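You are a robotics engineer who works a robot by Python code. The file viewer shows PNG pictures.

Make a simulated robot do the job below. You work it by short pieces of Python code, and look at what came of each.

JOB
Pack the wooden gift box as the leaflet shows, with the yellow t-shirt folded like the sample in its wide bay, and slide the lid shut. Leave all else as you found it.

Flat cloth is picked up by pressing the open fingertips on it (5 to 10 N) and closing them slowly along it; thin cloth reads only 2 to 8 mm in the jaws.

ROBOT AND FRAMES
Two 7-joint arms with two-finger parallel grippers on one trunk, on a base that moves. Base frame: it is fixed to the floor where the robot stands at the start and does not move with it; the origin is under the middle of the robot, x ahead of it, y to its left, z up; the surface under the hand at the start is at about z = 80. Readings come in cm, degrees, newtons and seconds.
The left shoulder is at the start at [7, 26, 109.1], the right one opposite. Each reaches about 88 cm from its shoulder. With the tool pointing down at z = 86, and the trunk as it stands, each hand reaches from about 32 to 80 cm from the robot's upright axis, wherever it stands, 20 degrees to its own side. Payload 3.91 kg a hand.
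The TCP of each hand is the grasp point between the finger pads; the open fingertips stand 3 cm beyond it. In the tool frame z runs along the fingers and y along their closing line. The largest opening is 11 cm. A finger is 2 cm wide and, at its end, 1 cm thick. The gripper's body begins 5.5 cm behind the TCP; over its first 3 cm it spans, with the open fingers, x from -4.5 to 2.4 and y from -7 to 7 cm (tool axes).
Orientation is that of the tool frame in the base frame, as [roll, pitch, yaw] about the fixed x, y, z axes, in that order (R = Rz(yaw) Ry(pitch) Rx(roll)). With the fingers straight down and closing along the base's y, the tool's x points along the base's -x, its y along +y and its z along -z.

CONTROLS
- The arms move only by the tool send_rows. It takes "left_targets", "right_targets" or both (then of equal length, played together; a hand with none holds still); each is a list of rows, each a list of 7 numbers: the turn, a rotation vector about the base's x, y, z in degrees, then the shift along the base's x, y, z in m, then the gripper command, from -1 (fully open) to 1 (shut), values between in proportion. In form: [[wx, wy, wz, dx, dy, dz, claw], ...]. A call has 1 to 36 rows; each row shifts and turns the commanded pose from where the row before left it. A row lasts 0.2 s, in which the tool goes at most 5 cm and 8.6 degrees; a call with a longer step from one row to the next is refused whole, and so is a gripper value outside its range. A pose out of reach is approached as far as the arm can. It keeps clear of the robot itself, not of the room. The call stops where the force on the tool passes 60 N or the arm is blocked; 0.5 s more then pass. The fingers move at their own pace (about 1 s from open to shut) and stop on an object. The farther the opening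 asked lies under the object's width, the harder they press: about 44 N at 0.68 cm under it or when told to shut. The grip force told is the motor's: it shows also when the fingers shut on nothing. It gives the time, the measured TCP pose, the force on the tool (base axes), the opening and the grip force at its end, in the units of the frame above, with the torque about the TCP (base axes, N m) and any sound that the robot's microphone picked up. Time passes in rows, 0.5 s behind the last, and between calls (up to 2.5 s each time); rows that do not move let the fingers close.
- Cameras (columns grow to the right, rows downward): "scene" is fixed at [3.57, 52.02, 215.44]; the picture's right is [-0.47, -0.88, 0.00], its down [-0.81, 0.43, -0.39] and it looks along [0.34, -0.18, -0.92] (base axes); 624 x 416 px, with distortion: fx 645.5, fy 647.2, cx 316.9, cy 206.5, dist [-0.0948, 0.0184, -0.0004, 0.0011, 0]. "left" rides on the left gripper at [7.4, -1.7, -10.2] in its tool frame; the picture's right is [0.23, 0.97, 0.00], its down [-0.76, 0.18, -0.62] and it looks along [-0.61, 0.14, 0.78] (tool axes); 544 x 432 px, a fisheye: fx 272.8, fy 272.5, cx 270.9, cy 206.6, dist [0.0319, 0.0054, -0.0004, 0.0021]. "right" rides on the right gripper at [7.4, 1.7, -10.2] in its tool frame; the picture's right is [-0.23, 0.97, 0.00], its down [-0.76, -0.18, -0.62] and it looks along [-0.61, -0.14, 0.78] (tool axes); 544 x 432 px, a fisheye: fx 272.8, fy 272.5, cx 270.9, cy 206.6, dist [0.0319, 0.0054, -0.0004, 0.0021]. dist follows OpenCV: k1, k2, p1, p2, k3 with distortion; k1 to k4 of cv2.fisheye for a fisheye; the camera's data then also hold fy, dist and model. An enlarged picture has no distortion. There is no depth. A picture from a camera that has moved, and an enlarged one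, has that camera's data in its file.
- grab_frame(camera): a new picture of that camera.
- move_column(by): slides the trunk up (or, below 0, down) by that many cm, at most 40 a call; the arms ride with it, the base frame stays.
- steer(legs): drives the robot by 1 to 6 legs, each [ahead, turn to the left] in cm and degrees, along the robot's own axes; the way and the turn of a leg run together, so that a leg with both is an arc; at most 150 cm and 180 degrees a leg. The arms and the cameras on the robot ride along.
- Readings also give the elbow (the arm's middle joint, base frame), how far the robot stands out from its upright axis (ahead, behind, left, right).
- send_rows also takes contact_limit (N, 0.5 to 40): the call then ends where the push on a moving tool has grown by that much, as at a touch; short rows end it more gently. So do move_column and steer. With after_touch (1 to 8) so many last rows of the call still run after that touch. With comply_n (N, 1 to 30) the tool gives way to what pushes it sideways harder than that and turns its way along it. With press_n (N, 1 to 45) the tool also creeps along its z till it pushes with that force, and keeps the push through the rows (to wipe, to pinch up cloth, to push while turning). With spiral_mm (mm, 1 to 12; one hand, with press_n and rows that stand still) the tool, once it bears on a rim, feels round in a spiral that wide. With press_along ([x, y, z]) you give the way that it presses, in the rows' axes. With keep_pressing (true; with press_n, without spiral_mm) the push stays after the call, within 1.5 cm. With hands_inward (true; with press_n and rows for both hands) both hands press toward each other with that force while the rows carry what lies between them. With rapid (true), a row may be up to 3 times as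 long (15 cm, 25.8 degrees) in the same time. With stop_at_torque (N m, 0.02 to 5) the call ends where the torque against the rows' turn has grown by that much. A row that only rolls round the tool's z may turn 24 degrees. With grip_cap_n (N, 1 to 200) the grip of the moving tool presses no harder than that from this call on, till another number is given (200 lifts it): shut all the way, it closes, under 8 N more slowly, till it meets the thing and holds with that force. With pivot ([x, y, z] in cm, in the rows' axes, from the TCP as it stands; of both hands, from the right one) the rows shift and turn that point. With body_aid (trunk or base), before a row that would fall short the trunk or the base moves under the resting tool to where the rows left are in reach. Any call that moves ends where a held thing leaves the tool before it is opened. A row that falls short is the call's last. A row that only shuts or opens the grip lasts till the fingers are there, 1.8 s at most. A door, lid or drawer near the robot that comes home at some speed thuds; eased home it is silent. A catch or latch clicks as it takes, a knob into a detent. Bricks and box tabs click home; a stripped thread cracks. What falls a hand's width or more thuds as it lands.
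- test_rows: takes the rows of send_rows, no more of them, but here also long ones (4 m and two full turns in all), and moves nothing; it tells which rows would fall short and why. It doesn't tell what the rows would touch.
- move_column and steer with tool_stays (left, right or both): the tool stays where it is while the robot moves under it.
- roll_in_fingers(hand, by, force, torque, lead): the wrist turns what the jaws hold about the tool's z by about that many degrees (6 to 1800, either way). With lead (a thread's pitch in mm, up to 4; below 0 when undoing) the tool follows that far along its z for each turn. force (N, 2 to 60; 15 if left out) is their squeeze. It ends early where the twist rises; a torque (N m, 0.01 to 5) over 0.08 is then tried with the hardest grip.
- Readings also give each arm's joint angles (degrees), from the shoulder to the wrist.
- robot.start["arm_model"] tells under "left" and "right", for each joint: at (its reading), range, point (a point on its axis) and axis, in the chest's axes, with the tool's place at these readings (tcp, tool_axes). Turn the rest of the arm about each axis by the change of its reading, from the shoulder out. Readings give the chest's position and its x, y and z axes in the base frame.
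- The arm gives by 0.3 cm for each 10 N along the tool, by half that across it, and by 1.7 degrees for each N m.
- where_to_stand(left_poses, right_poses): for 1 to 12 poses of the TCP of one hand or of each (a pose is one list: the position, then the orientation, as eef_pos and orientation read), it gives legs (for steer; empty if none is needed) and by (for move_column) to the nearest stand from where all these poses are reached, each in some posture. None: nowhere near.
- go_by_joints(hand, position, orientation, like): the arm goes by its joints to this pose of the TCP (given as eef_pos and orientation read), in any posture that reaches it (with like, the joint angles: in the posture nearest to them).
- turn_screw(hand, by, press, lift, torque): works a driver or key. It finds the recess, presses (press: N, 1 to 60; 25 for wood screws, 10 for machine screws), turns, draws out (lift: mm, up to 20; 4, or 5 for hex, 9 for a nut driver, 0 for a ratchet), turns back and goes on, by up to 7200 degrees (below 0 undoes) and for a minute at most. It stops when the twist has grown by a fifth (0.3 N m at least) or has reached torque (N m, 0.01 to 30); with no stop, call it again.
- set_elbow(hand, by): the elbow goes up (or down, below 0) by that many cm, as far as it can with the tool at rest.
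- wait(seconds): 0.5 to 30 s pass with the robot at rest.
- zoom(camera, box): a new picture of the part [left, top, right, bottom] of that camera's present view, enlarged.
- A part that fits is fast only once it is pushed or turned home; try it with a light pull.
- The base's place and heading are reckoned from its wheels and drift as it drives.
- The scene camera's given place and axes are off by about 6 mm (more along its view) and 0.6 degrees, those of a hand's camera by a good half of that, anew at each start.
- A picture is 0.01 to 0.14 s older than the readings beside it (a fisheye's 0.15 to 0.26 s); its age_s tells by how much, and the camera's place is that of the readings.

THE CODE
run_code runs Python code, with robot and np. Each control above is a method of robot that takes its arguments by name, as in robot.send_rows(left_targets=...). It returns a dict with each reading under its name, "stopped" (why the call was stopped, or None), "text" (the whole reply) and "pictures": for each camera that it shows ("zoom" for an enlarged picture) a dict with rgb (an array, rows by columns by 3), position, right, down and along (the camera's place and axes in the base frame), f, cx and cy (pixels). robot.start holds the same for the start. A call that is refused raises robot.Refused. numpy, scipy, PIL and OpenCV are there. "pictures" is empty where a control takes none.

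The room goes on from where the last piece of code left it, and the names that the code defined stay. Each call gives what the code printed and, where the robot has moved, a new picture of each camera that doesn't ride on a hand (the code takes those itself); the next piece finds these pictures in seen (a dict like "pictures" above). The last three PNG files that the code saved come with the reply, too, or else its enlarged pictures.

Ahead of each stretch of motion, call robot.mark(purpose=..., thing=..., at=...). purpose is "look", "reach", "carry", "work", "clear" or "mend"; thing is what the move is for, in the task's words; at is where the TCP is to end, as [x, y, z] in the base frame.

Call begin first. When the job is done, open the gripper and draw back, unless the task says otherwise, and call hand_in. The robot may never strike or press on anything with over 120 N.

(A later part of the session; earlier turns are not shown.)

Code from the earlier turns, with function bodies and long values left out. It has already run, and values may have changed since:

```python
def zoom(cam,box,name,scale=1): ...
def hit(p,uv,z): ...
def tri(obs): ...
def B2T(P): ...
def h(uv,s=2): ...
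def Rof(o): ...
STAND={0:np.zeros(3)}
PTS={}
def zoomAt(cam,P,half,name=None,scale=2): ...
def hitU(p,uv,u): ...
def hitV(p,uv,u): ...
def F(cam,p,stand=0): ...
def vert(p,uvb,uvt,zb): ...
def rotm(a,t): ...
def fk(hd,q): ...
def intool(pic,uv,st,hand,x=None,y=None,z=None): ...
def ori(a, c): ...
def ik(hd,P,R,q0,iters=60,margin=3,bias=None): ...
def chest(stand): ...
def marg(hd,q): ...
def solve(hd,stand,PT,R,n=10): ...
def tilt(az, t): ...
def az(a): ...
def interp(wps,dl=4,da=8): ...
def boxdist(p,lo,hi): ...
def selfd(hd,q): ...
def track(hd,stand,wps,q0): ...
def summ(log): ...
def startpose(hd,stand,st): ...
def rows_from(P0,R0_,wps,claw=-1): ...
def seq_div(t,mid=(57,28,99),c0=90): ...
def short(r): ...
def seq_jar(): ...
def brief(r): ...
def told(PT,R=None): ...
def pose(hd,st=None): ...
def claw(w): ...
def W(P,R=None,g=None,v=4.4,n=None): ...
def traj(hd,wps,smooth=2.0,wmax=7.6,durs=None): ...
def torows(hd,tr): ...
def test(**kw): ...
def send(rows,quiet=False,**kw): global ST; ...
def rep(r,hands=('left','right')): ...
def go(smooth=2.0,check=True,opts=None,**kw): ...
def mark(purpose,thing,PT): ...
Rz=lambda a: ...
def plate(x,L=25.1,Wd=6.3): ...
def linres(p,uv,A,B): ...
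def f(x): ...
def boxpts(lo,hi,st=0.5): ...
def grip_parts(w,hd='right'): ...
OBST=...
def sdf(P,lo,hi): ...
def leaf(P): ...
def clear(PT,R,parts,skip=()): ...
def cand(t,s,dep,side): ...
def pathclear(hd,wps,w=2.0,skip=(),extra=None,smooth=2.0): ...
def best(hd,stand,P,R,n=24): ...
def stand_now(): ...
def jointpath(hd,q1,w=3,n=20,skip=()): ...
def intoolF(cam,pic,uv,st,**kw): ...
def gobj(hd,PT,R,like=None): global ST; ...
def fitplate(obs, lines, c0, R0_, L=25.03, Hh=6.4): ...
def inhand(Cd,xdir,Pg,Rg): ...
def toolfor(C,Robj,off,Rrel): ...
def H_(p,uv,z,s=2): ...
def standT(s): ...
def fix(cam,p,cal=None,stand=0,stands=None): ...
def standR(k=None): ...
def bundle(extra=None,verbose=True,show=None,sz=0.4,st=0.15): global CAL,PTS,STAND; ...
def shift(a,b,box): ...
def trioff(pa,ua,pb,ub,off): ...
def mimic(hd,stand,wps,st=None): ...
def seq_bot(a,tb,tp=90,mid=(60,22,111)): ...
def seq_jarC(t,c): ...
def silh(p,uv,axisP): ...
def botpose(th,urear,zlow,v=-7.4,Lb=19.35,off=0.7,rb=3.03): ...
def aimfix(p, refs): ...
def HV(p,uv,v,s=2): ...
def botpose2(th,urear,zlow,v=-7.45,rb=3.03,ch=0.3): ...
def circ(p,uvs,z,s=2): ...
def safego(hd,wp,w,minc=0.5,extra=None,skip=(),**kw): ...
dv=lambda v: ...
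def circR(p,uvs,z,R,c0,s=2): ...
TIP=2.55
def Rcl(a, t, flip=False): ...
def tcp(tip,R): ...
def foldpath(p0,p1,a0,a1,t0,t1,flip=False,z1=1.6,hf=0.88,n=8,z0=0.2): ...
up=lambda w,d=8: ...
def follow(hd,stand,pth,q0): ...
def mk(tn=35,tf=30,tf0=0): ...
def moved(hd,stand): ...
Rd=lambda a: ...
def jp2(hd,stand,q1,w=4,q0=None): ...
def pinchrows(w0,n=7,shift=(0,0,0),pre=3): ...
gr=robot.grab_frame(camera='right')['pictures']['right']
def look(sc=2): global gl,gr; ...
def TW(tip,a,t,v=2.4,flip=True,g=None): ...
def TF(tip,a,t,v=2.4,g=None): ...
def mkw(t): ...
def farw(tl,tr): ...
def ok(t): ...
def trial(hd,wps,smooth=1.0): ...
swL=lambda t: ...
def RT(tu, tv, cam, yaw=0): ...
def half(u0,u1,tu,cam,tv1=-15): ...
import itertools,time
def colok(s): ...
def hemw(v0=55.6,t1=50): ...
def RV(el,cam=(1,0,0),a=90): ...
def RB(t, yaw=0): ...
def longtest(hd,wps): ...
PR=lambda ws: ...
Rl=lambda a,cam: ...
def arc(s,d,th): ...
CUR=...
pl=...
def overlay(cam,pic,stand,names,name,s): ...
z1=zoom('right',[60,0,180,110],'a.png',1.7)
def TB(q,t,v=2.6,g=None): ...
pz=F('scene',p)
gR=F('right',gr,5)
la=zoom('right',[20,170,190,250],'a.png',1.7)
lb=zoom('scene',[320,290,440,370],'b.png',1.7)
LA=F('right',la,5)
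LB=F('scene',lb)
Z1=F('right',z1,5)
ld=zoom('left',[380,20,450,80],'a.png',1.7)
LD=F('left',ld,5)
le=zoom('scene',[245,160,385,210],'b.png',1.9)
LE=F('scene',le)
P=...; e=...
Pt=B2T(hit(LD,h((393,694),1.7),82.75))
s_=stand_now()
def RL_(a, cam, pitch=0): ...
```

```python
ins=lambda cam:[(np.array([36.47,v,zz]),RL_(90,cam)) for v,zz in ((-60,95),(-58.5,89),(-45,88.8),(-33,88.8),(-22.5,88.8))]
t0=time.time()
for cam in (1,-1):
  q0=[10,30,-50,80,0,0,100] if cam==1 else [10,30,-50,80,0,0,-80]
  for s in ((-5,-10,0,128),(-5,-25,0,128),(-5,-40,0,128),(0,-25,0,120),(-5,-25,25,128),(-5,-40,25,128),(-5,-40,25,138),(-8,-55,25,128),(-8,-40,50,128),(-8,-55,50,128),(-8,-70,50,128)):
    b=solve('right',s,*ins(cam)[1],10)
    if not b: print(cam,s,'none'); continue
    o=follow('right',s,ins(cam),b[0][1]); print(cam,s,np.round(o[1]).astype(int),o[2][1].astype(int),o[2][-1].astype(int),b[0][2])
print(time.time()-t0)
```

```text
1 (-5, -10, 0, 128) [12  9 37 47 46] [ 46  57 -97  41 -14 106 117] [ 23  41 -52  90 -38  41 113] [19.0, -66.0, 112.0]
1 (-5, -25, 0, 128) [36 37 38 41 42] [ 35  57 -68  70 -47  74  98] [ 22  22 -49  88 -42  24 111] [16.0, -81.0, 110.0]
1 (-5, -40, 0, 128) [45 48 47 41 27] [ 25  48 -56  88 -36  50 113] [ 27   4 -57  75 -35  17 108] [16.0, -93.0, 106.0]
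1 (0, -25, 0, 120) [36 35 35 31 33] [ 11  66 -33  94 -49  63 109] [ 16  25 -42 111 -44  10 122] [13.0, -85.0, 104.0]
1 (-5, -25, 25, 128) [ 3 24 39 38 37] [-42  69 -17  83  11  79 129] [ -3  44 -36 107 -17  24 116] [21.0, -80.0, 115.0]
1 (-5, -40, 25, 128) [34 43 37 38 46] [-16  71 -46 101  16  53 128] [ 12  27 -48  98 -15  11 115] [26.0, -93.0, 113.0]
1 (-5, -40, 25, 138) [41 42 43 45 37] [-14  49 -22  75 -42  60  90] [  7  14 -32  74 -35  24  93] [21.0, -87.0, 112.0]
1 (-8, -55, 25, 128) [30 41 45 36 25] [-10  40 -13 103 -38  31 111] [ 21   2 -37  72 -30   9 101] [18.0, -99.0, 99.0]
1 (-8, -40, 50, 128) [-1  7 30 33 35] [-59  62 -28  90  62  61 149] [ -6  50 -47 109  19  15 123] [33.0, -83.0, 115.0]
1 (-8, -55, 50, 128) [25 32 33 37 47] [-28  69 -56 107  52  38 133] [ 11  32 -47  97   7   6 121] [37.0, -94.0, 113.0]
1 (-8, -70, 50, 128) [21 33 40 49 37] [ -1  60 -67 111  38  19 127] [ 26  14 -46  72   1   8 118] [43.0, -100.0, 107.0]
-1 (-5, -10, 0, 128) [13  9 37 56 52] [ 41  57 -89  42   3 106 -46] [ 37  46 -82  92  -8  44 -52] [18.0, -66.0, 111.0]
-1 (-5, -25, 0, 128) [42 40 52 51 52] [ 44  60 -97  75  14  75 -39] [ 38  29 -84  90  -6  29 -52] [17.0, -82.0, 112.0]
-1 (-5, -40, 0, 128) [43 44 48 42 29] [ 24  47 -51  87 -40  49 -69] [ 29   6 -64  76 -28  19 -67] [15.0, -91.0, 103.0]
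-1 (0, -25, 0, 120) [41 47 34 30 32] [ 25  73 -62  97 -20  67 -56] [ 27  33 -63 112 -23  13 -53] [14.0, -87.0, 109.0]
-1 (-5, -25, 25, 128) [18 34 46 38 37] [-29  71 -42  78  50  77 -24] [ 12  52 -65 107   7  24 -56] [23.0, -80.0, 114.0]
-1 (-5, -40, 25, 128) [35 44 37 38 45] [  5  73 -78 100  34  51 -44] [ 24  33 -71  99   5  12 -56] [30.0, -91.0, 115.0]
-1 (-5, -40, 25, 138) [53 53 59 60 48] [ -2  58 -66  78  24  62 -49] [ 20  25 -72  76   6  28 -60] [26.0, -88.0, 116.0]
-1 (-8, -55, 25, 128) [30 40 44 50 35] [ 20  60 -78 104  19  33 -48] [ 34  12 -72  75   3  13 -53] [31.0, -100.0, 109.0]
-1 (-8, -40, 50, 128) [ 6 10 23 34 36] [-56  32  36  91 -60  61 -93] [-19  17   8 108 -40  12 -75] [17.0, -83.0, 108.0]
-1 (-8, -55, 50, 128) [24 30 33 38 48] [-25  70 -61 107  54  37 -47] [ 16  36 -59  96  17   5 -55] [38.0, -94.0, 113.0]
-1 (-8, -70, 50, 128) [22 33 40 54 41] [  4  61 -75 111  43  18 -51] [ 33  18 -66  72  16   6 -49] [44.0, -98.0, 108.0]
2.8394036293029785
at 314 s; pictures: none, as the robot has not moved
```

```python
OBST['lid']=((15.7,22,82.2),(56.2,50.4,82.8)); OBST['bar']=((15.7,24.6,82.8),(18.5,49.9,84.3))
d_=np.array(az(-3.15)); barC=np.array([16.42,37.2,83.25])
Rg=RL_(-3.15,1); Pg=barC+d_*(4.5-TIP); Ppre=barC+d_*(-3.5-TIP)
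print(Pg,Ppre)
cands={
 'a':[W((20,14,100),ori(tilt(0,25),az(30))),W((12,26,94),ori(tilt(0,60),az(75))),W(Ppre+[-1,-2,2],Rg),W(Ppre,Rg),W(Pg,Rg)],
 'b':[W((22,12,98),ori(tilt(0,45),az(45))),W((14,20,90),RL_(0,1)),W(Ppre+[-1,-5,1],Rg),W(Ppre,Rg),W(Pg,Rg)],
 'c':[W((16,16,97),Rd(-50)),W((8,26,92),ori(tilt(0,45),az(-90))),W(Ppre+[-1,-2,2],RL_(-3.15,-1)),W(Ppre,RL_(-3.15,-1)),W(Pg,RL_(-3.15,-1))],
 'd':[W((20,20,98),ori(tilt(60,40),az(-10))),W((12,32,90),RL_(30,-1,20)),W(Ppre+[-1,0,1],RL_(-3.15,-1)),W(Pg,RL_(-3.15,-1))],
}
for k,w in cands.items(): print(k,trial('right',w,2.0)[:160],pathclear('right',w[:-1],3.2)[1][0])
for cam in (1,-1):
    sol=solve('right',s_,Ppre+[-1,0,1],RL_(-3.15,cam),20); print(sol[:2]); jp2('right',s_,sol[0][1],3.2)
```

```text
[18.36705374 37.09284715 83.25      ] [10.37914096 37.53244859 83.25      ]
a right hand would fall short: row 9, 11, 12, 13, 14, 15, 16, 17, 18, 19, 20 (row 9: joint 4 at its end (1 is at the shoulder); short by 1.6 cm and 6.0 degrees; a ((2.68, 'fing', 'bar'), 21)
b right hand would fall short: row 11, 12, 13, 14, 15, 16, 17, 18, 19, 20, 21, 22, 24 (row 11: joint 7 at its end (1 is at the shoulder); short by 1.2 cm and 7.0  ((1.35, 'fing', 'bar'), 20)
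c every row is in reach ((2.68, 'fing', 'bar'), 24)
d right hand would fall short: row 19 (row 19: the arm would meet the robot's body; short by 1.0 cm and 3.0 degrees; another posture of the arm reaches the last p ((2.48, 'fing', 'bar'), 15)
[(30, [-35.0, 7.0, -43.0, 79.0, 48.0, 43.0, 104.0], [-25.0, 27.0, 106.0]), (23, [-30.0, 9.0, -54.0, 76.0, 61.0, 38.0, 112.0], [-23.0, 26.0, 105.0])]
0.0 [ 26.  10. 100.] el [ 12.  -7. 135.] (7.59, 'fing', 'near') self 28
0.1 [27. 19. 96.] el [ 14.  -5. 130.] (2.91, 'fing', 'leftw') self 26
0.2 [27. 29. 93.] el [ 14.  -3. 124.] (4.33, 'body', 'leftw') self 25
0.3 [26. 38. 92.] el [ 13.   0. 118.] (3.09, 'cam', 'leftw') self 23
0.4 [26. 45. 93.] el [ 10.   3. 113.] (3.67, 'cam', 'lid') self 22
0.5 [27. 49. 94.] el [  6.   7. 108.] (1.49, 'cam', 'bar') self 21
0.6 [27. 50. 94.] el [  1.  11. 105.] (-0.51, 'cam', 'bar') self 20
0.7 [27. 49. 93.] el [ -5.  15. 102.] (-0.52, 'cam', 'bar') self 19
0.8 [24. 46. 90.] el [-12.  19. 102.] (-0.69, 'body', 'bar') self 16
0.9 [18. 41. 87.] el [-19.  23. 103.] (-0.74, 'fing', 'bar') self 10
1.0 [ 9. 37. 84.] el [-25.  27. 106.] (3.92, 'fing', 'bar') self 3
[(30, [-33.0, 8.0, -48.0, 78.0, 54.0, 41.0, -72.0], [-24.0, 27.0, 106.0]), (27, [-38.0, 4.0, -34.0, 81.0, 35.0, 46.0, -83.0], [-27.0, 29.0, 107.0])]
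0.0 [ 26.  10. 100.] el [ 12.  -7. 135.] (7.59, 'fing', 'near') self 28
0.1 [27. 19. 95.] el [ 14.  -5. 130.] (2.85, 'fing', 'leftw') self 27
0.2 [27. 29. 93.] el [ 14.  -3. 124.] (4.09, 'body', 'leftw') self 25
0.3 [27. 38. 92.] el [ 13.  -0. 119.] (5.56, 'fing', 'lid') self 23
0.4 [27. 44. 92.] el [ 11.   3. 113.] (5.31, 'body', 'lid') self 22
0.5 [27. 49. 93.] el [  7.   7. 109.] (4.08, 'body', 'lid') self 21
0.6 [27. 50. 93.] el [  1.  10. 105.] (1.86, 'body', 'bar') self 20
0.7 [27. 49. 92.] el [ -5.  14. 103.] (-0.71, 'body', 'bar') self 19
0.8 [24. 46. 89.] el [-11.  18. 102.] (-0.72, 'cam', 'bar') self 16
0.9 [18. 41. 86.] el [-18.  22. 103.] (-0.73, 'fing', 'bar') self 10
1.0 [ 9. 37. 84.] el [-24.  26. 106.] (3.74, 'fing', 'bar') self 3
at 314 s; pictures: scene
```

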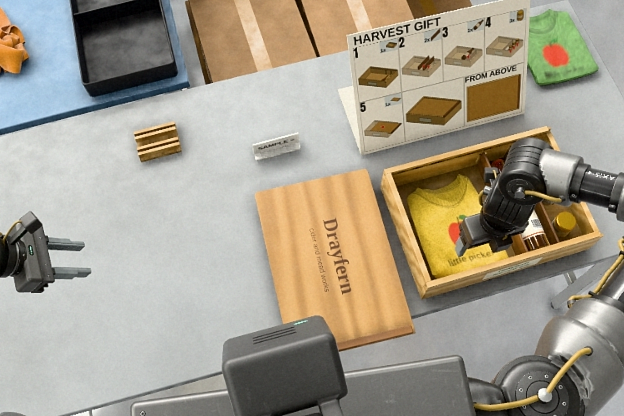

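```python
p=robot.grab_frame(camera='scene')['pictures']['scene']
from PIL import Image
Image.fromarray(p['rgb']).resize((1248,832),Image.LANCZOS).save('a.png')
print(pose('right'),pose('left'))
print(PTS)
print(STAND,CUR)
```

```text
(array([25.95775493,  8.95539845, 99.79919549]), array([[ 0.9838026 , -0.17919011,  0.00483112],
       [-0.17919737, -0.98381252,  0.00111029],
       [ 0.00455397, -0.00195804, -0.99998771]])) (array([ 41.10035493,  83.28925875, 108.60063726]), array([[-0.08302985, -0.99393124, -0.07215767],
       [-0.76610709,  0.1099699 , -0.63323498],
       [ 0.63732721,  0.00270309, -0.77058856]]))
{'D': array([50.8665414 , 26.58113229, 82.83591078]), 'bFLi': array([51.71358362,  9.599225  , 89.42380748]), 'bFLo': array([53.13622224, 10.59964077, 89.40810635]), 'bFRi': array([ 44.94949043, -27.78803289,  89.38425603]), 'bFRo': array([ 46.14786232, -28.02502106,  89.37270853]), 'bNLb': array([25.86985694, 15.38875269, 80.18722092]), 'bNLi': array([26.80144768, 14.17562587, 89.38634826]), 'bNLo': array([25.79966623, 15.52212573, 89.40303531]), 'bNRi': array([ 19.92314378, -23.1728094 ,  89.39069918]), 'bNRo': array([ 18.76021532, -22.94354499,  89.39006691]), 'd1L': array([87.37888893, 65.19305693, 87.17674607]), 'd1R': array([82.89365132, 40.4250614 , 87.18562947]), 'd1Rb': array([82.64739324, 40.45284357, 80.96085292]), 'd2L': array([91.73829697, 64.38951651, 87.18200788]), 'd2R': array([87.22582153, 39.60902384, 87.18553307]), 'jA': array([79.44655823, 16.64491701, 85.81193781]), 'jB': array([64.91418097, 19.9475173 , 85.79504045]), 'jC': array([ 23.5491341 , -46.70060345,  85.09867   ]), 'leafB': array([81.0493337 ,  7.21552631, 80.86245694]), 'lidNL': array([25.86416627, 46.41992057, 82.65009501]), 'lidNR': array([19.79864029, 20.78960176, 82.75194037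]), 'n': array([33.86129309, 30.59126031, 82.77140987]), 'r1': array([ 47.65685265, -11.77609935,  86.53719041]), 'r2': array([ 47.43325143, -13.00943321,  86.53787416]), 'r3': array([ 46.34443855, -19.20020454,  86.53993741]), 'r4': array([ 46.09723591, -20.36122514,  86.54475908]), 'shFhem': array([72.69161092, 39.7555112 , 80.29544097]), 'shFpit': array([77.68238641, 65.48604913, 80.30105049]), 'shFs1': array([80.86088689, 63.33510301, 80.59222792]), 'shFs2': array([88.02128887, 71.18562137, 80.44136409]), 'shNhem': array([40.20698384, 45.9706152 , 80.49705128]), 'shNpit': array([44.46102608, 71.73401672, 80.36494944]), 'shNs1': array([40.81753997, 70.84445209, 80.63716138]), 'shNs2': array([36.87960451, 80.75916881, 80.46357773]), 'shoulderL': array([ 36.82356834, -11.66556655,  80.90142616]), 'silN1': array([ 45.30833053, -16.58691122,  80.84085316]), 'silN2': array([ 45.56778352, -15.0672674 ,  80.83905644]), 'smpC': array([ 78.14499058, -54.78229753,  81.44189871]), 'smpStem': array([ 67.74947977, -47.67789473,  81.83873607]), 'tabFR': array([ 78.97206067, -61.96979616,  80.53944325]), 'w1': array([ 25.42821405, -20.3527251 ,  82.3009622 ]), 'w2': array([ 33.15607505, -21.75576579,  82.29097126]), 'w3': array([ 40.89388183, -23.17887717,  82.28055114])}
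{0: array([0., 0., 0., 0., 0., 0.]), 1: array([ 0.92893993, -1.09808236, -0.11588607, -0.00732128, -0.23027891,
       -0.06051751]), 2: array([ 1.0942861 , -1.25421184, -0.09555398,  0.11640783, -0.04498194,
        0.11005871]), 3: array([ 1.60708746, -1.41960907,  0.496808  , -0.16850442,  0.02037451,
       -0.13518349]), 4: array([ 4.44025217e-07, -3.67928038e-07,  2.43003577e-12,  3.80049850e-17,
       -4.54661689e-18, -1.09220415e-17]), 5: array([ 1.45279001, -1.03463698,  0.07773294,  0.22335703,  0.19776874,
       -0.09809414])} 5
at 314 s; pictures: a.png
```

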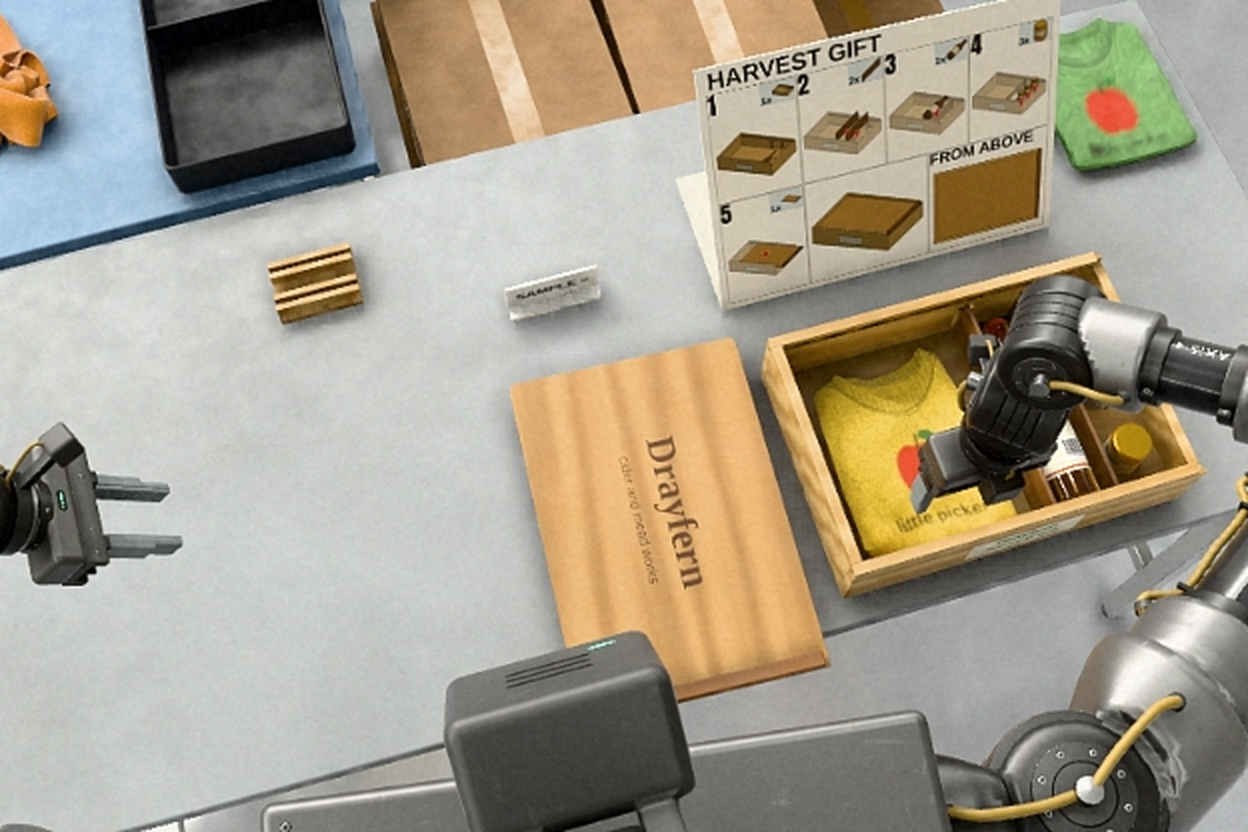

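```python
wps=[W((16,16,97),Rd(-50),g=claw(5.5)),W((8,26,92),ori(tilt(0,45),az(-90)),g=claw(3.4)),W(Ppre+[-1,-2,2],RL_(-3.15,-1),g=claw(3.2)),W(Ppre,RL_(-3.15,-1),g=claw(3.2),v=2.0)]
print(trial('right',wps,2.0)); print(pathclear('right',wps,5.5))
mark('reach','lid',Ppre)
r=go(right=wps)
if r:
    look()
```

```text
every row is in reach
(24, [((3.1, 'fing', 'lid'), 23), ((3.12, 'fing', 'bar'), 24), ((3.33, 'fing', 'lid'), 22)])
stopped: None | t 320.8 chest z 138.61
right T [10.37 37.48 83.27] z [ 0.999 -0.049  0.001] x [-0.049 -0.999 -0.004] F [-0.4  0.   0.3] M [ 0.03 -0.02 -0.01] w 3.23 g 0.1 
   q [-37.3, 0.1, -27.7, 78.2, 25.2, 47.9, -87.8] el [-28.  31. 107.]
   right joints allow a turn about the tool's z of : [110.0, 0.0]
at 321 s; pictures: scene, a.png, b.png
```

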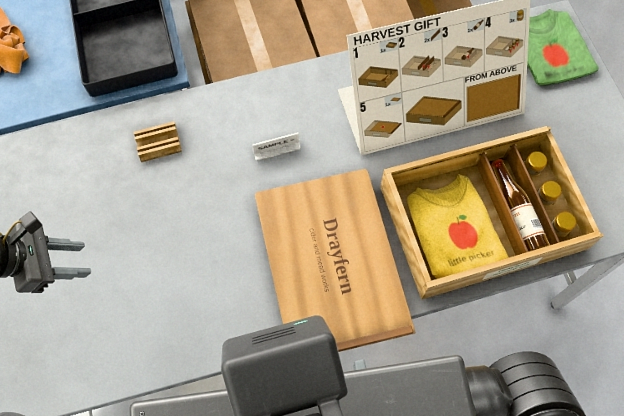

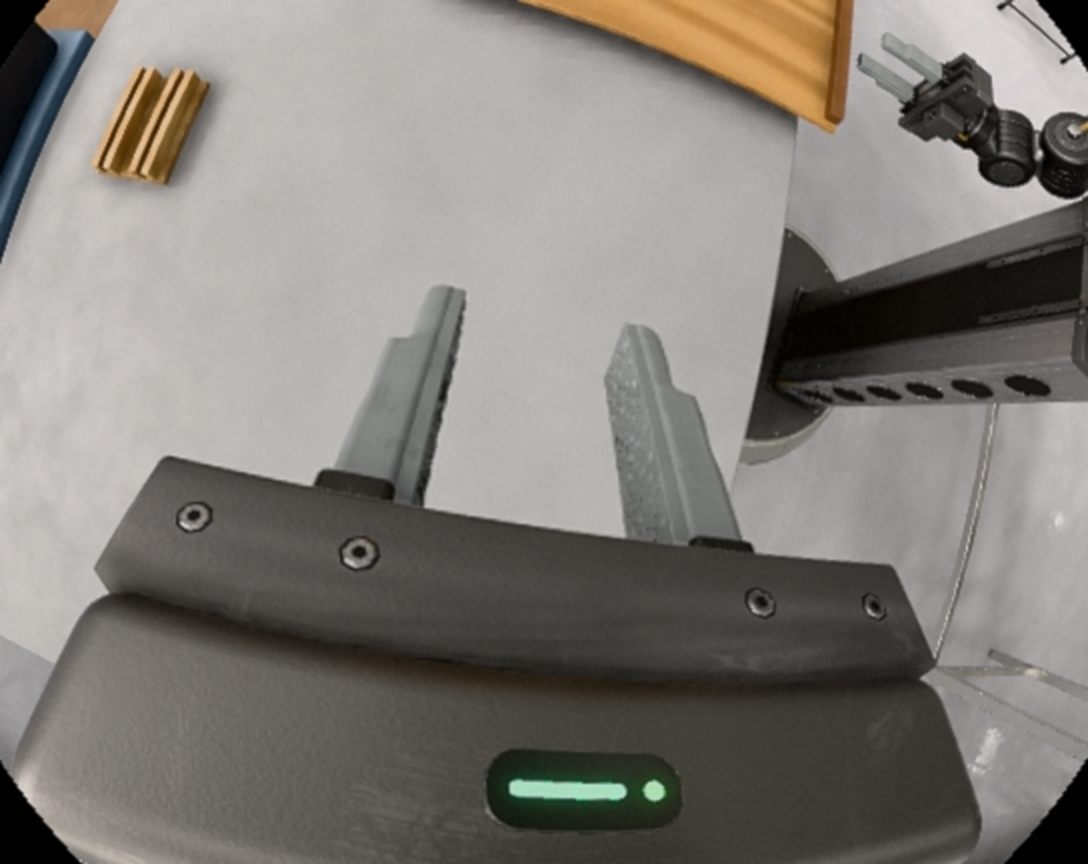

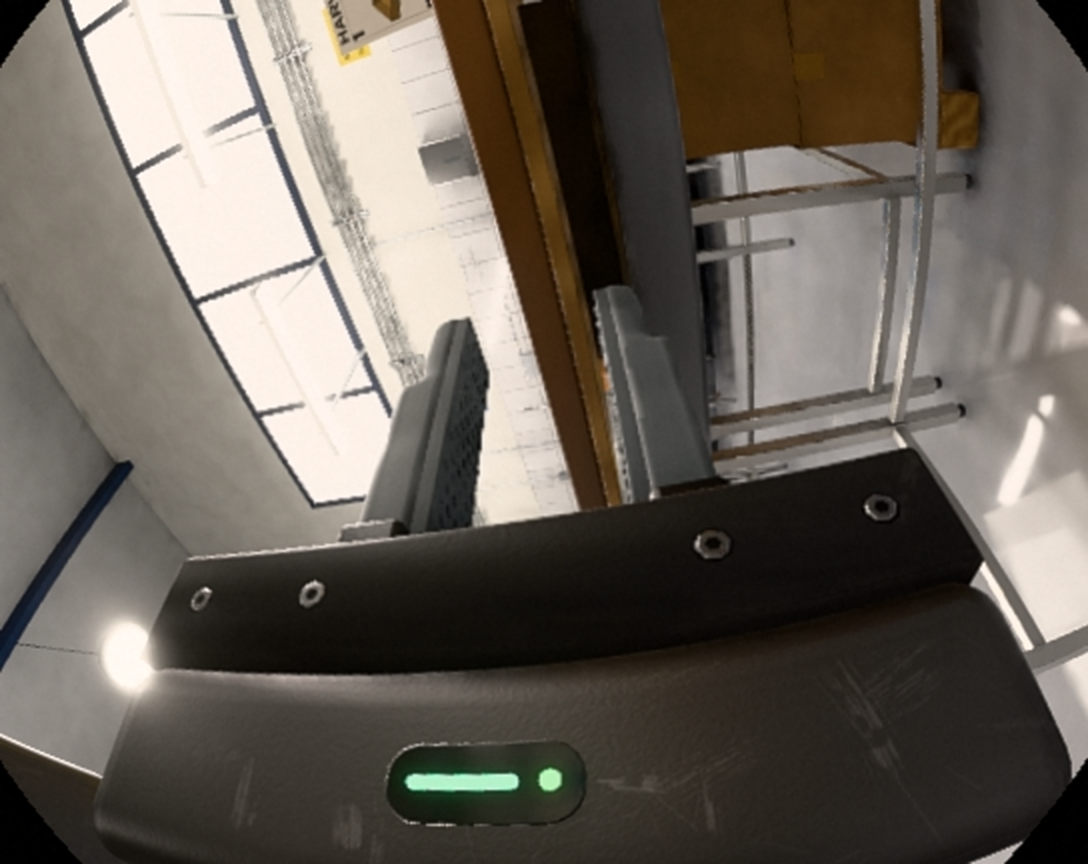

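```python
zr=zoom('right',[200,0,380,180],'a.png',2)
zr2=zoom('right',[220,110,380,270],'b.png',2)
zl=zoom('left',[370,0,490,120],'c.png',2)
print(zr['rgb'].shape)
q=F('right',gr,CUR); print(B2T(q['position']))
# lines in the 2x picture
for nm,uv in [('bar top',(487,190)),('bar top',(572,490)),('bar bottom',(528,190)),('lid bottom',(545,190)),('batten bottom',(613,190)),('table edge',(625,190)),('table low',(686,190))]:
    print(nm,[B2T(hitU(q,h(uv,2),u)).round(2).tolist() for u in (16.2,19.35)],B2T(hit(q,h(uv,2),80.15)).round(1))
```

```text
(544, 544, 3)
[-4.57985864e-02  3.06306774e+01  8.15927268e+01]
bar top [[16.2, 33.73, 84.15], [19.35, 34.33, 84.64]] [-9.2 28.9 80.2]
bar top [[16.2, 46.12, 84.12], [19.35, 49.13, 84.62]] [-9.3 21.8 80.2]
bar bottom [[16.2, 34.02, 82.97], [19.35, 34.68, 83.23]] [-17.1  27.1  80.2]
lid bottom [[16.2, 34.14, 82.48], [19.35, 34.82, 82.65]] [-26.5  24.9  80.2]
batten bottom [[16.2, 34.56, 80.51], [19.35, 35.33, 80.3]] [21.6 35.9 80.2]
table edge [[16.2, 34.63, 80.16], [19.35, 35.41, 79.88]] [16.3 34.7 80.2]
table low [[16.2, 34.96, 78.33], [19.35, 35.8, 77.7]] [ 7.1 32.5 80.2]
at 321 s; pictures: a.png, b.png, c.png
```

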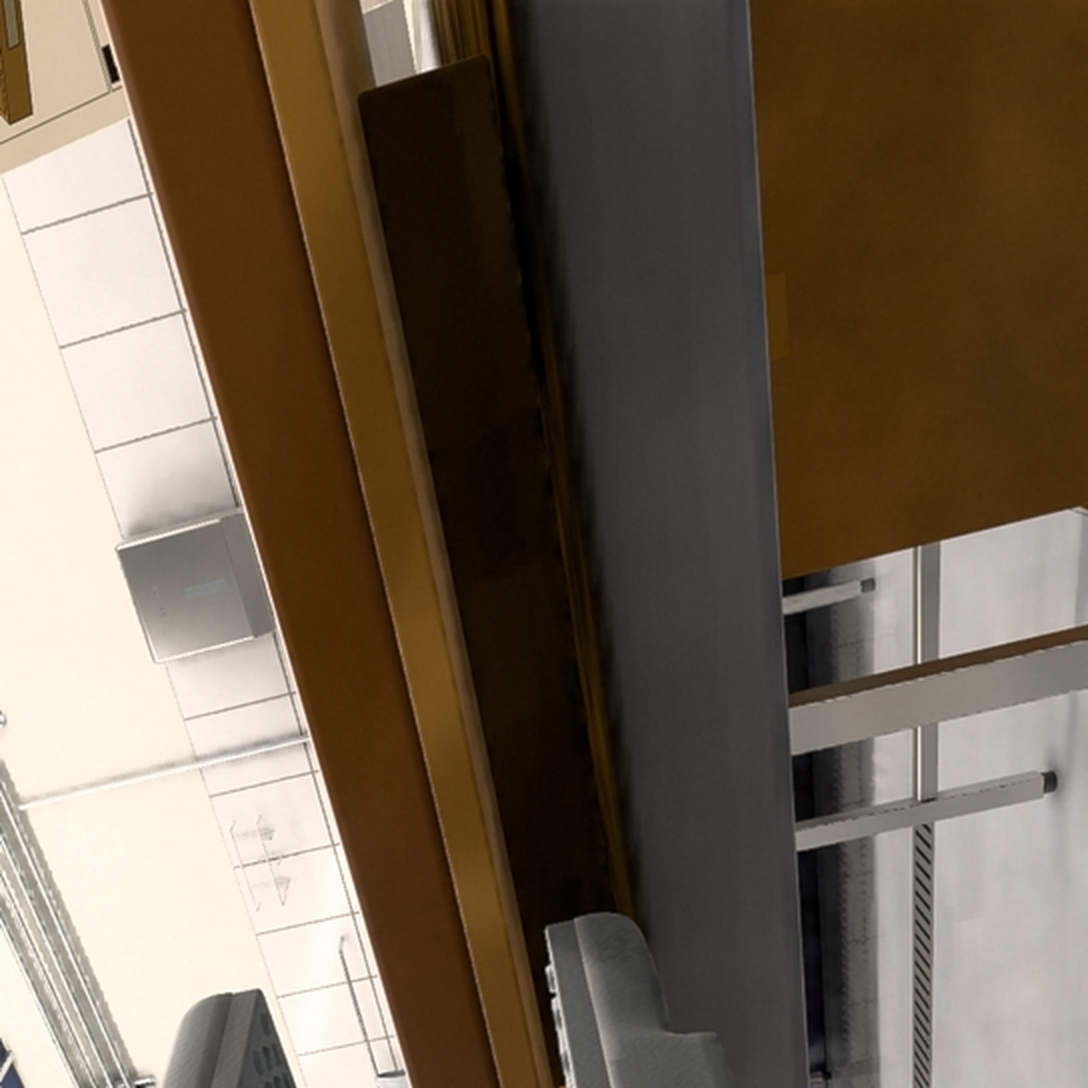

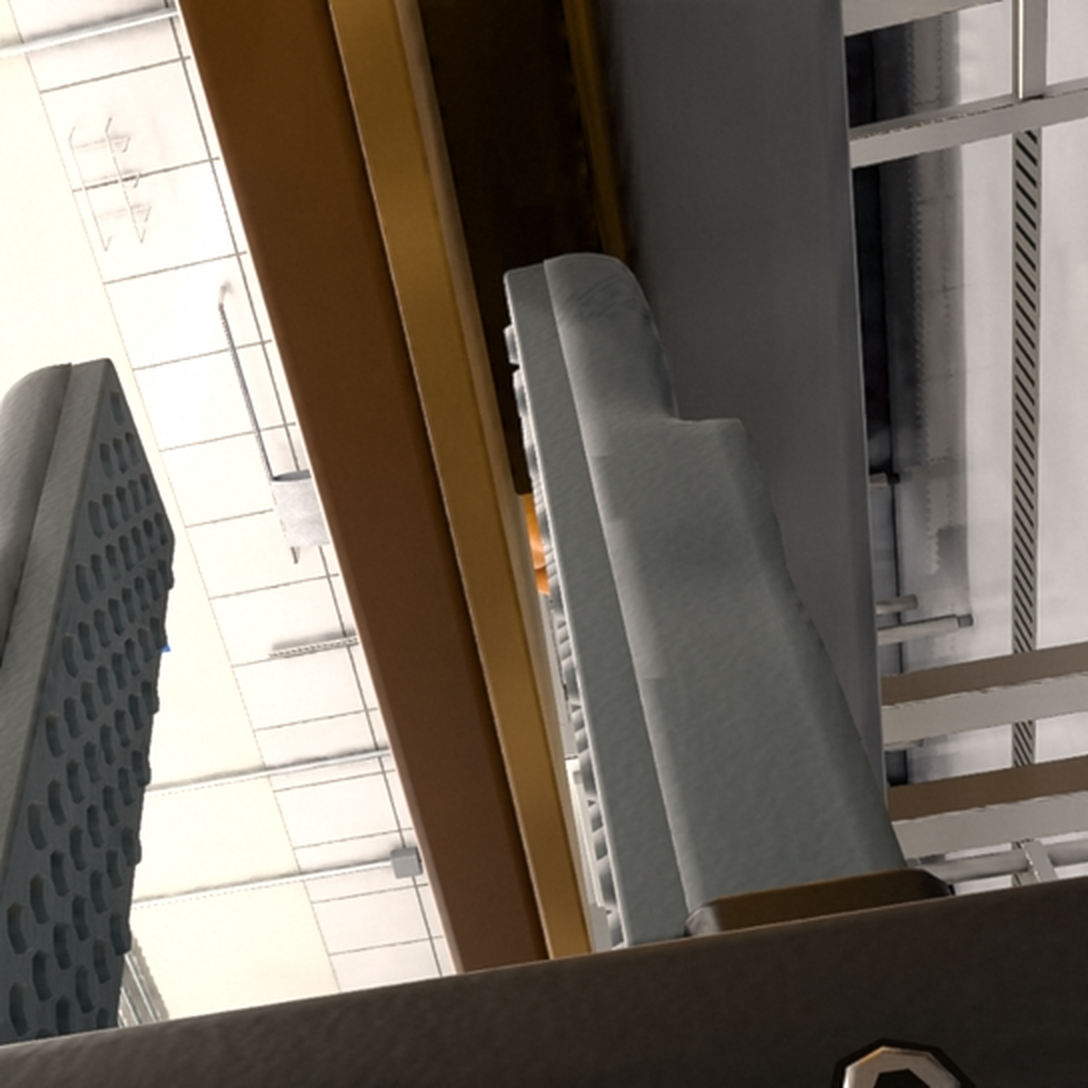

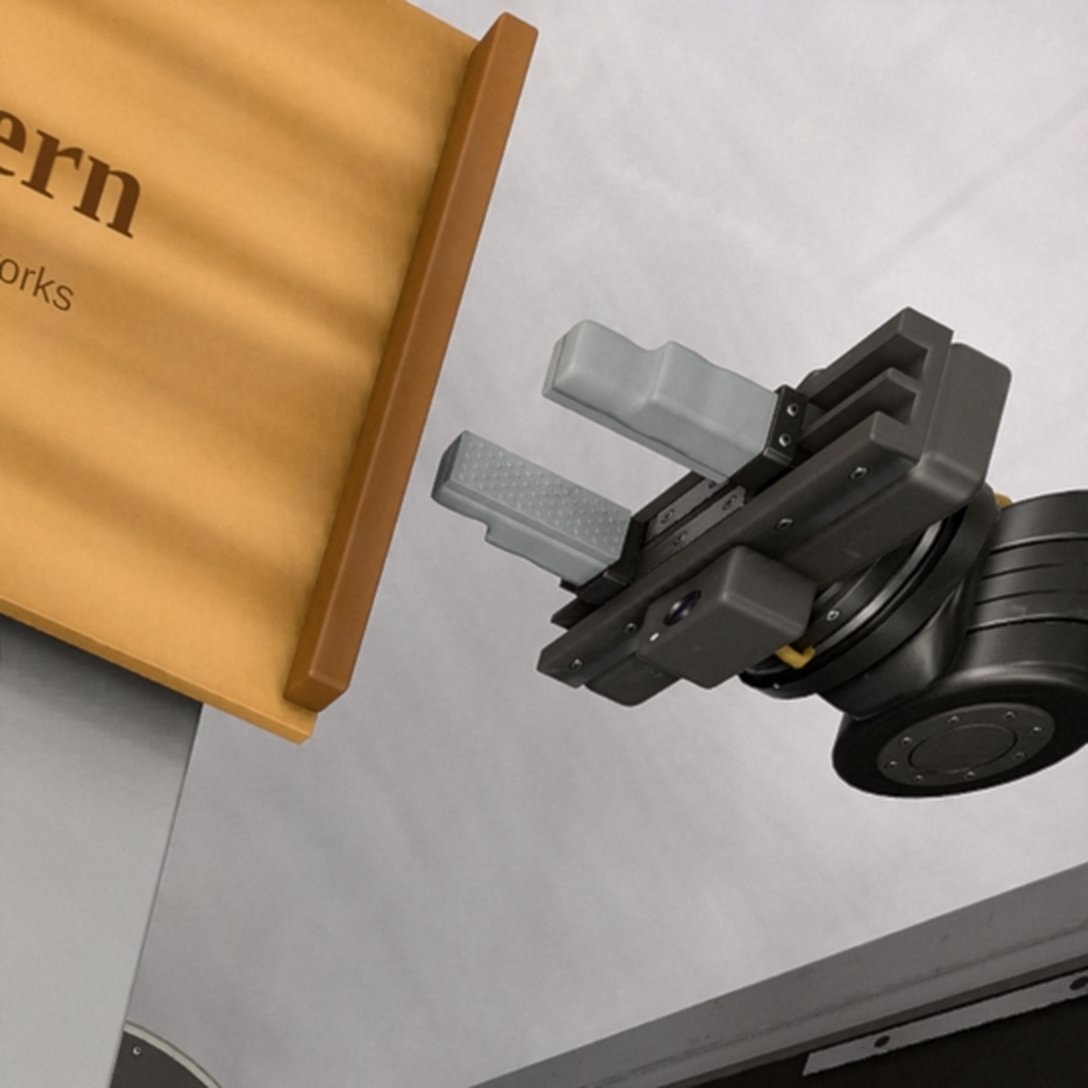

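```python
q=F('right',zr,CUR)
Ub=lambda v:16.42+(v-37.2)*np.tan(np.radians(3.15))
def onbar(q,uv):
    u=16.4
    for i in range(4): p=B2T(hitU(q,h(uv,2),u)); u=Ub(p[1])
    return p.round(2)
for nm,uv in [('bar top',(103,0)),('bar top',(362,1080)),('lid top',(249,0)),('lid top',(496,1080)),('lid bottom',(318,0)),('lid bottom',(540,1080))]:
    print(nm,onbar(q,uv))
for nm,uv in [('batten bottom R',(486,57)),('batten bottom',(615,910)),('table edge a',(520,0)),('table edge b',(640,910))]:
    print(nm,B2T(hit(q,h(uv,2),80.15)).round(2),B2T(hitU(q,h(uv,2),19.35)).round(2))
print('batten top R',B2T(hit(q,h((359,95),2),82.2)).round(2), [B2T(hitU(q,h((359,95),2),u)).round(2) for u in (24,26,28)],[B2T(hitU(q,h((486,57),2),u)).round(2) for u in (24,26,28)])
ql=F('left',zl,CUR)
for nm,uv,z_ in [('barL top outer',(348,690),84.15),('barR top outer',(538,31),84.15),('barR top inner',(503,12),84.15),('barL top inner',(297,672),84.15),('lid NL top',(318,712),82.8),('lid NL?',(312,734),82.8)]:
    print(nm,B2T(hit(ql,h(uv,2),z_)).round(2))
```

```text
bar top [15.89 27.6  84.11]
bar top [16.56 39.7  84.87]
lid top [15.91 27.92 82.78]
lid top [16.58 40.18 82.86]
lid bottom [15.92 28.06 82.15]
lid bottom [16.59 40.34 82.2 ]
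batten bottom R [25.92 27.67 80.15] [19.35 28.42 80.51]
batten bottom [26.24 42.04 80.15] [19.35 39.05 80.53]
table edge a [18.03 28.22 80.15] [19.35 28.04 80.04]
table edge b [19.05 39.02 80.15] [19.35 39.15 80.13]
batten top R [26.88 27.53 82.2 ] [array([24.  , 27.86, 82.14]), array([26.  , 27.63, 82.18]), array([28.  , 27.4 , 82.23])] [array([24.  , 27.89, 80.26]), array([26.  , 27.66, 80.15]), array([28.  , 27.43, 80.03])]
barL top outer [16.8  49.67 84.15]
barR top outer [15.5  25.   84.15]
barR top inner [16.95 24.93 84.15]
barL top inner [18.77 49.73 84.15]
lid NL top [16.78 49.56 82.8 ]
lid NL? [16.81 50.39 82.8 ]
at 321 s; pictures: none, as the robot has not moved
```

```python
Pg2=np.array([18.37,37.09,83.17])
mark('reach','lid',Pg2)
r=go(right=[W(Pg2,RL_(-3.15,-1),g=claw(3.2),v=2.0)])
if r and not r['stopped']:
    r=send({'right':[[0,0,0,0,0,0,1.0]]},grip_cap_n=200)
    r=robot.wait(seconds=0.5); ST=r; rep(r,['right'])
    look()
```

```text
stopped: None | t 322.4 chest z 138.61
right T [18.41 37.11 83.13] z [ 0.998 -0.058  0.001] x [-0.058 -0.998 -0.002] F [-0.3  0.2  0.5] M [ 0.02  0.   -0.02] w 3.23 g 0.1 
   q [-29.1, -1.2, -27.3, 77.6, 24.3, 40.3, -88.4] el [-23.  31. 104.]
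   right joints allow a turn about the tool's z of : [70.0, -110.0]
stopped: None | t 323.1 chest z 138.61
right T [18.42 37.14 83.2 ] z [ 0.998 -0.058 -0.003] x [-0.058 -0.998 -0.002] F [-0.1  0.2  0.4] M [ 0.02  0.05 -0.01] w 1.95 g 43.9 
   q [-29.2, -1.2, -27.4, 77.9, 24.3, 40.0, -88.5] el [-23.  31. 104.]
   left_mean force : [-0.18, -0.4, -0.26]
   right_mean force : [-0.17, 0.23, 0.51]
   right joints allow a turn about the tool's z of : [70.0, -110.0]
stopped: None | t 323.6 chest z 138.61
right T [18.41 37.13 83.2 ] z [ 0.998 -0.058 -0.003] x [-0.058 -0.998 -0.002] F [-0.1  0.3  0.5] M [ 0.03  0.08 -0.02] w 1.95 g 43.8 
   q [-29.2, -1.2, -27.4, 77.9, 24.3, 39.9, -88.5] el [-23.  31. 104.]
   left_mean force : [-0.2, -0.37, -0.28]
   right_mean force : [-0.08, 0.29, 0.43]
at 324 s; pictures: scene, a.png, b.png
```

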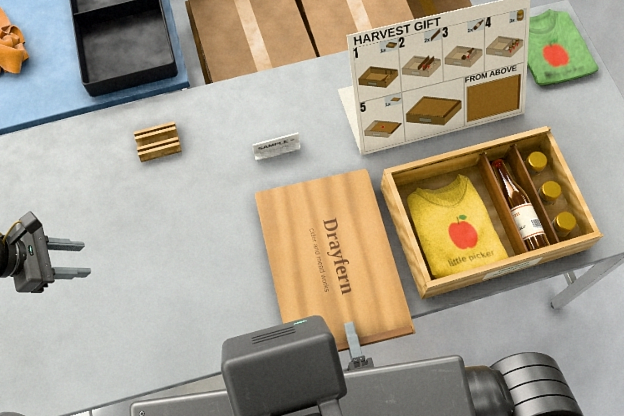

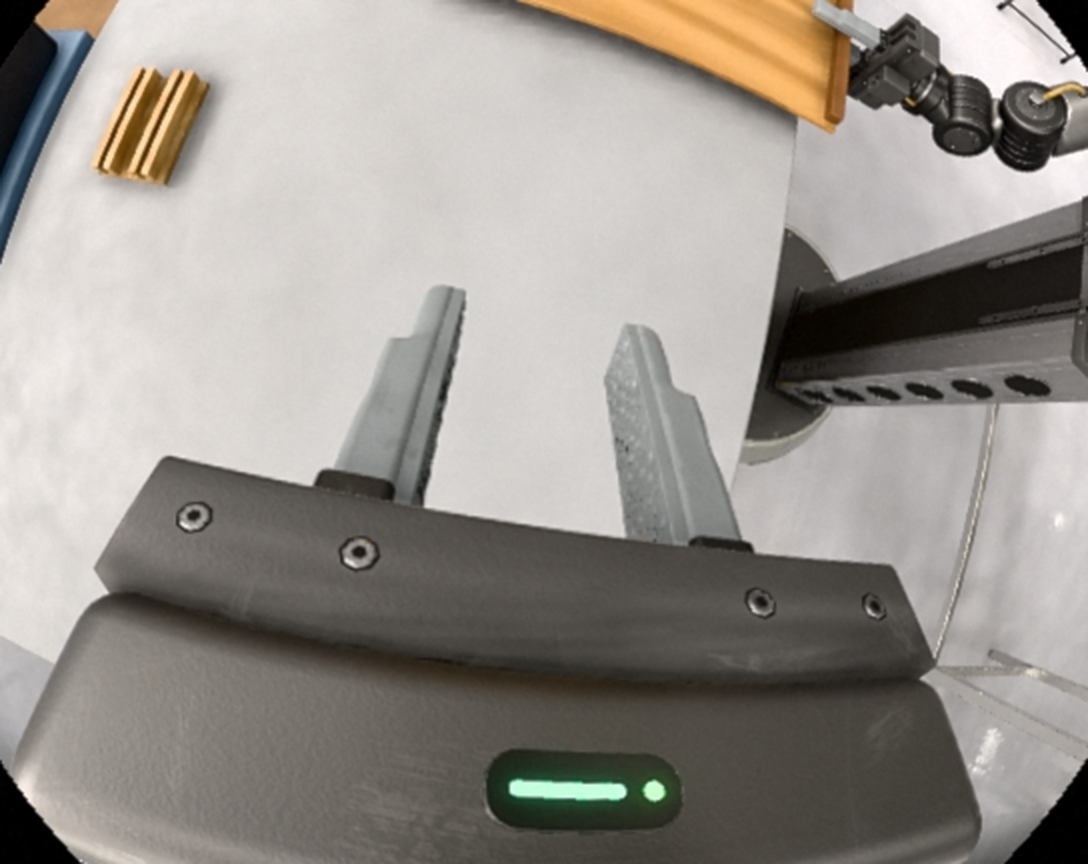

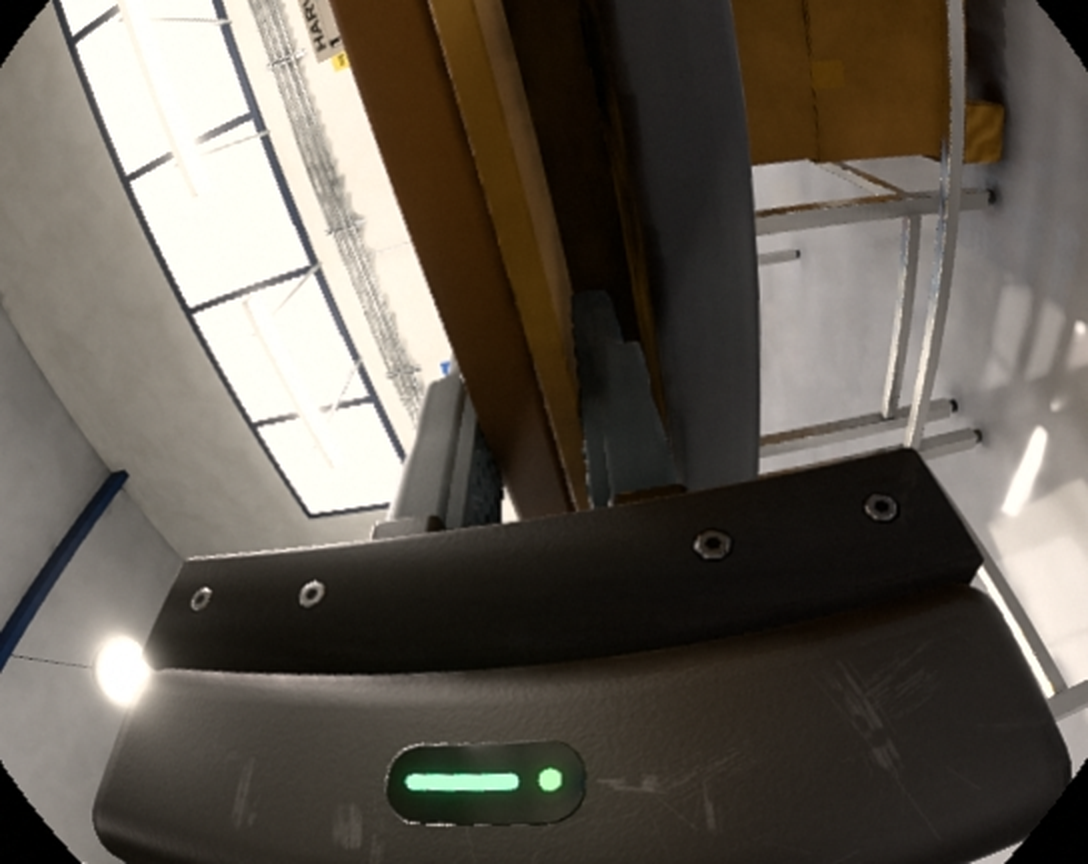

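```python
Pgrasp,Rgrasp=pose('right')
zs0=zoom('scene',[240,150,450,360],'c.png',1)
P1=np.array([18.4,37.1,95.0])
mark('carry','lid',P1)
r=go(right=[W(P1,RL_(-3.15,-1),g=1.0,v=2.4)])
if r:
    look()
    print({k:r[k] for k in r if 'out' in k or 'stands' in k})
```

```text
stopped: None | t 325.4 chest z 138.61
right T [18.39 37.1  95.  ] z [ 0.998 -0.058 -0.013] x [-0.058 -0.998  0.005] F [-0.5  0.  -2.7] M [0.05 0.48 0.  ] w 1.95 g 43.7 
   q [-37.8, 4.1, -33.2, 108.0, 25.4, 21.2, -98.7] el [-28.  29. 107.]
   right joints allow a turn about the tool's z of : [160.0, -80.0]
{"right joints allow a turn about the tool's z of": [160.0, -80.0], 'stands out': [50.0, 28.0, 69.0, 34.0]}
at 325 s; pictures: scene, c.png, a.png, b.png
```

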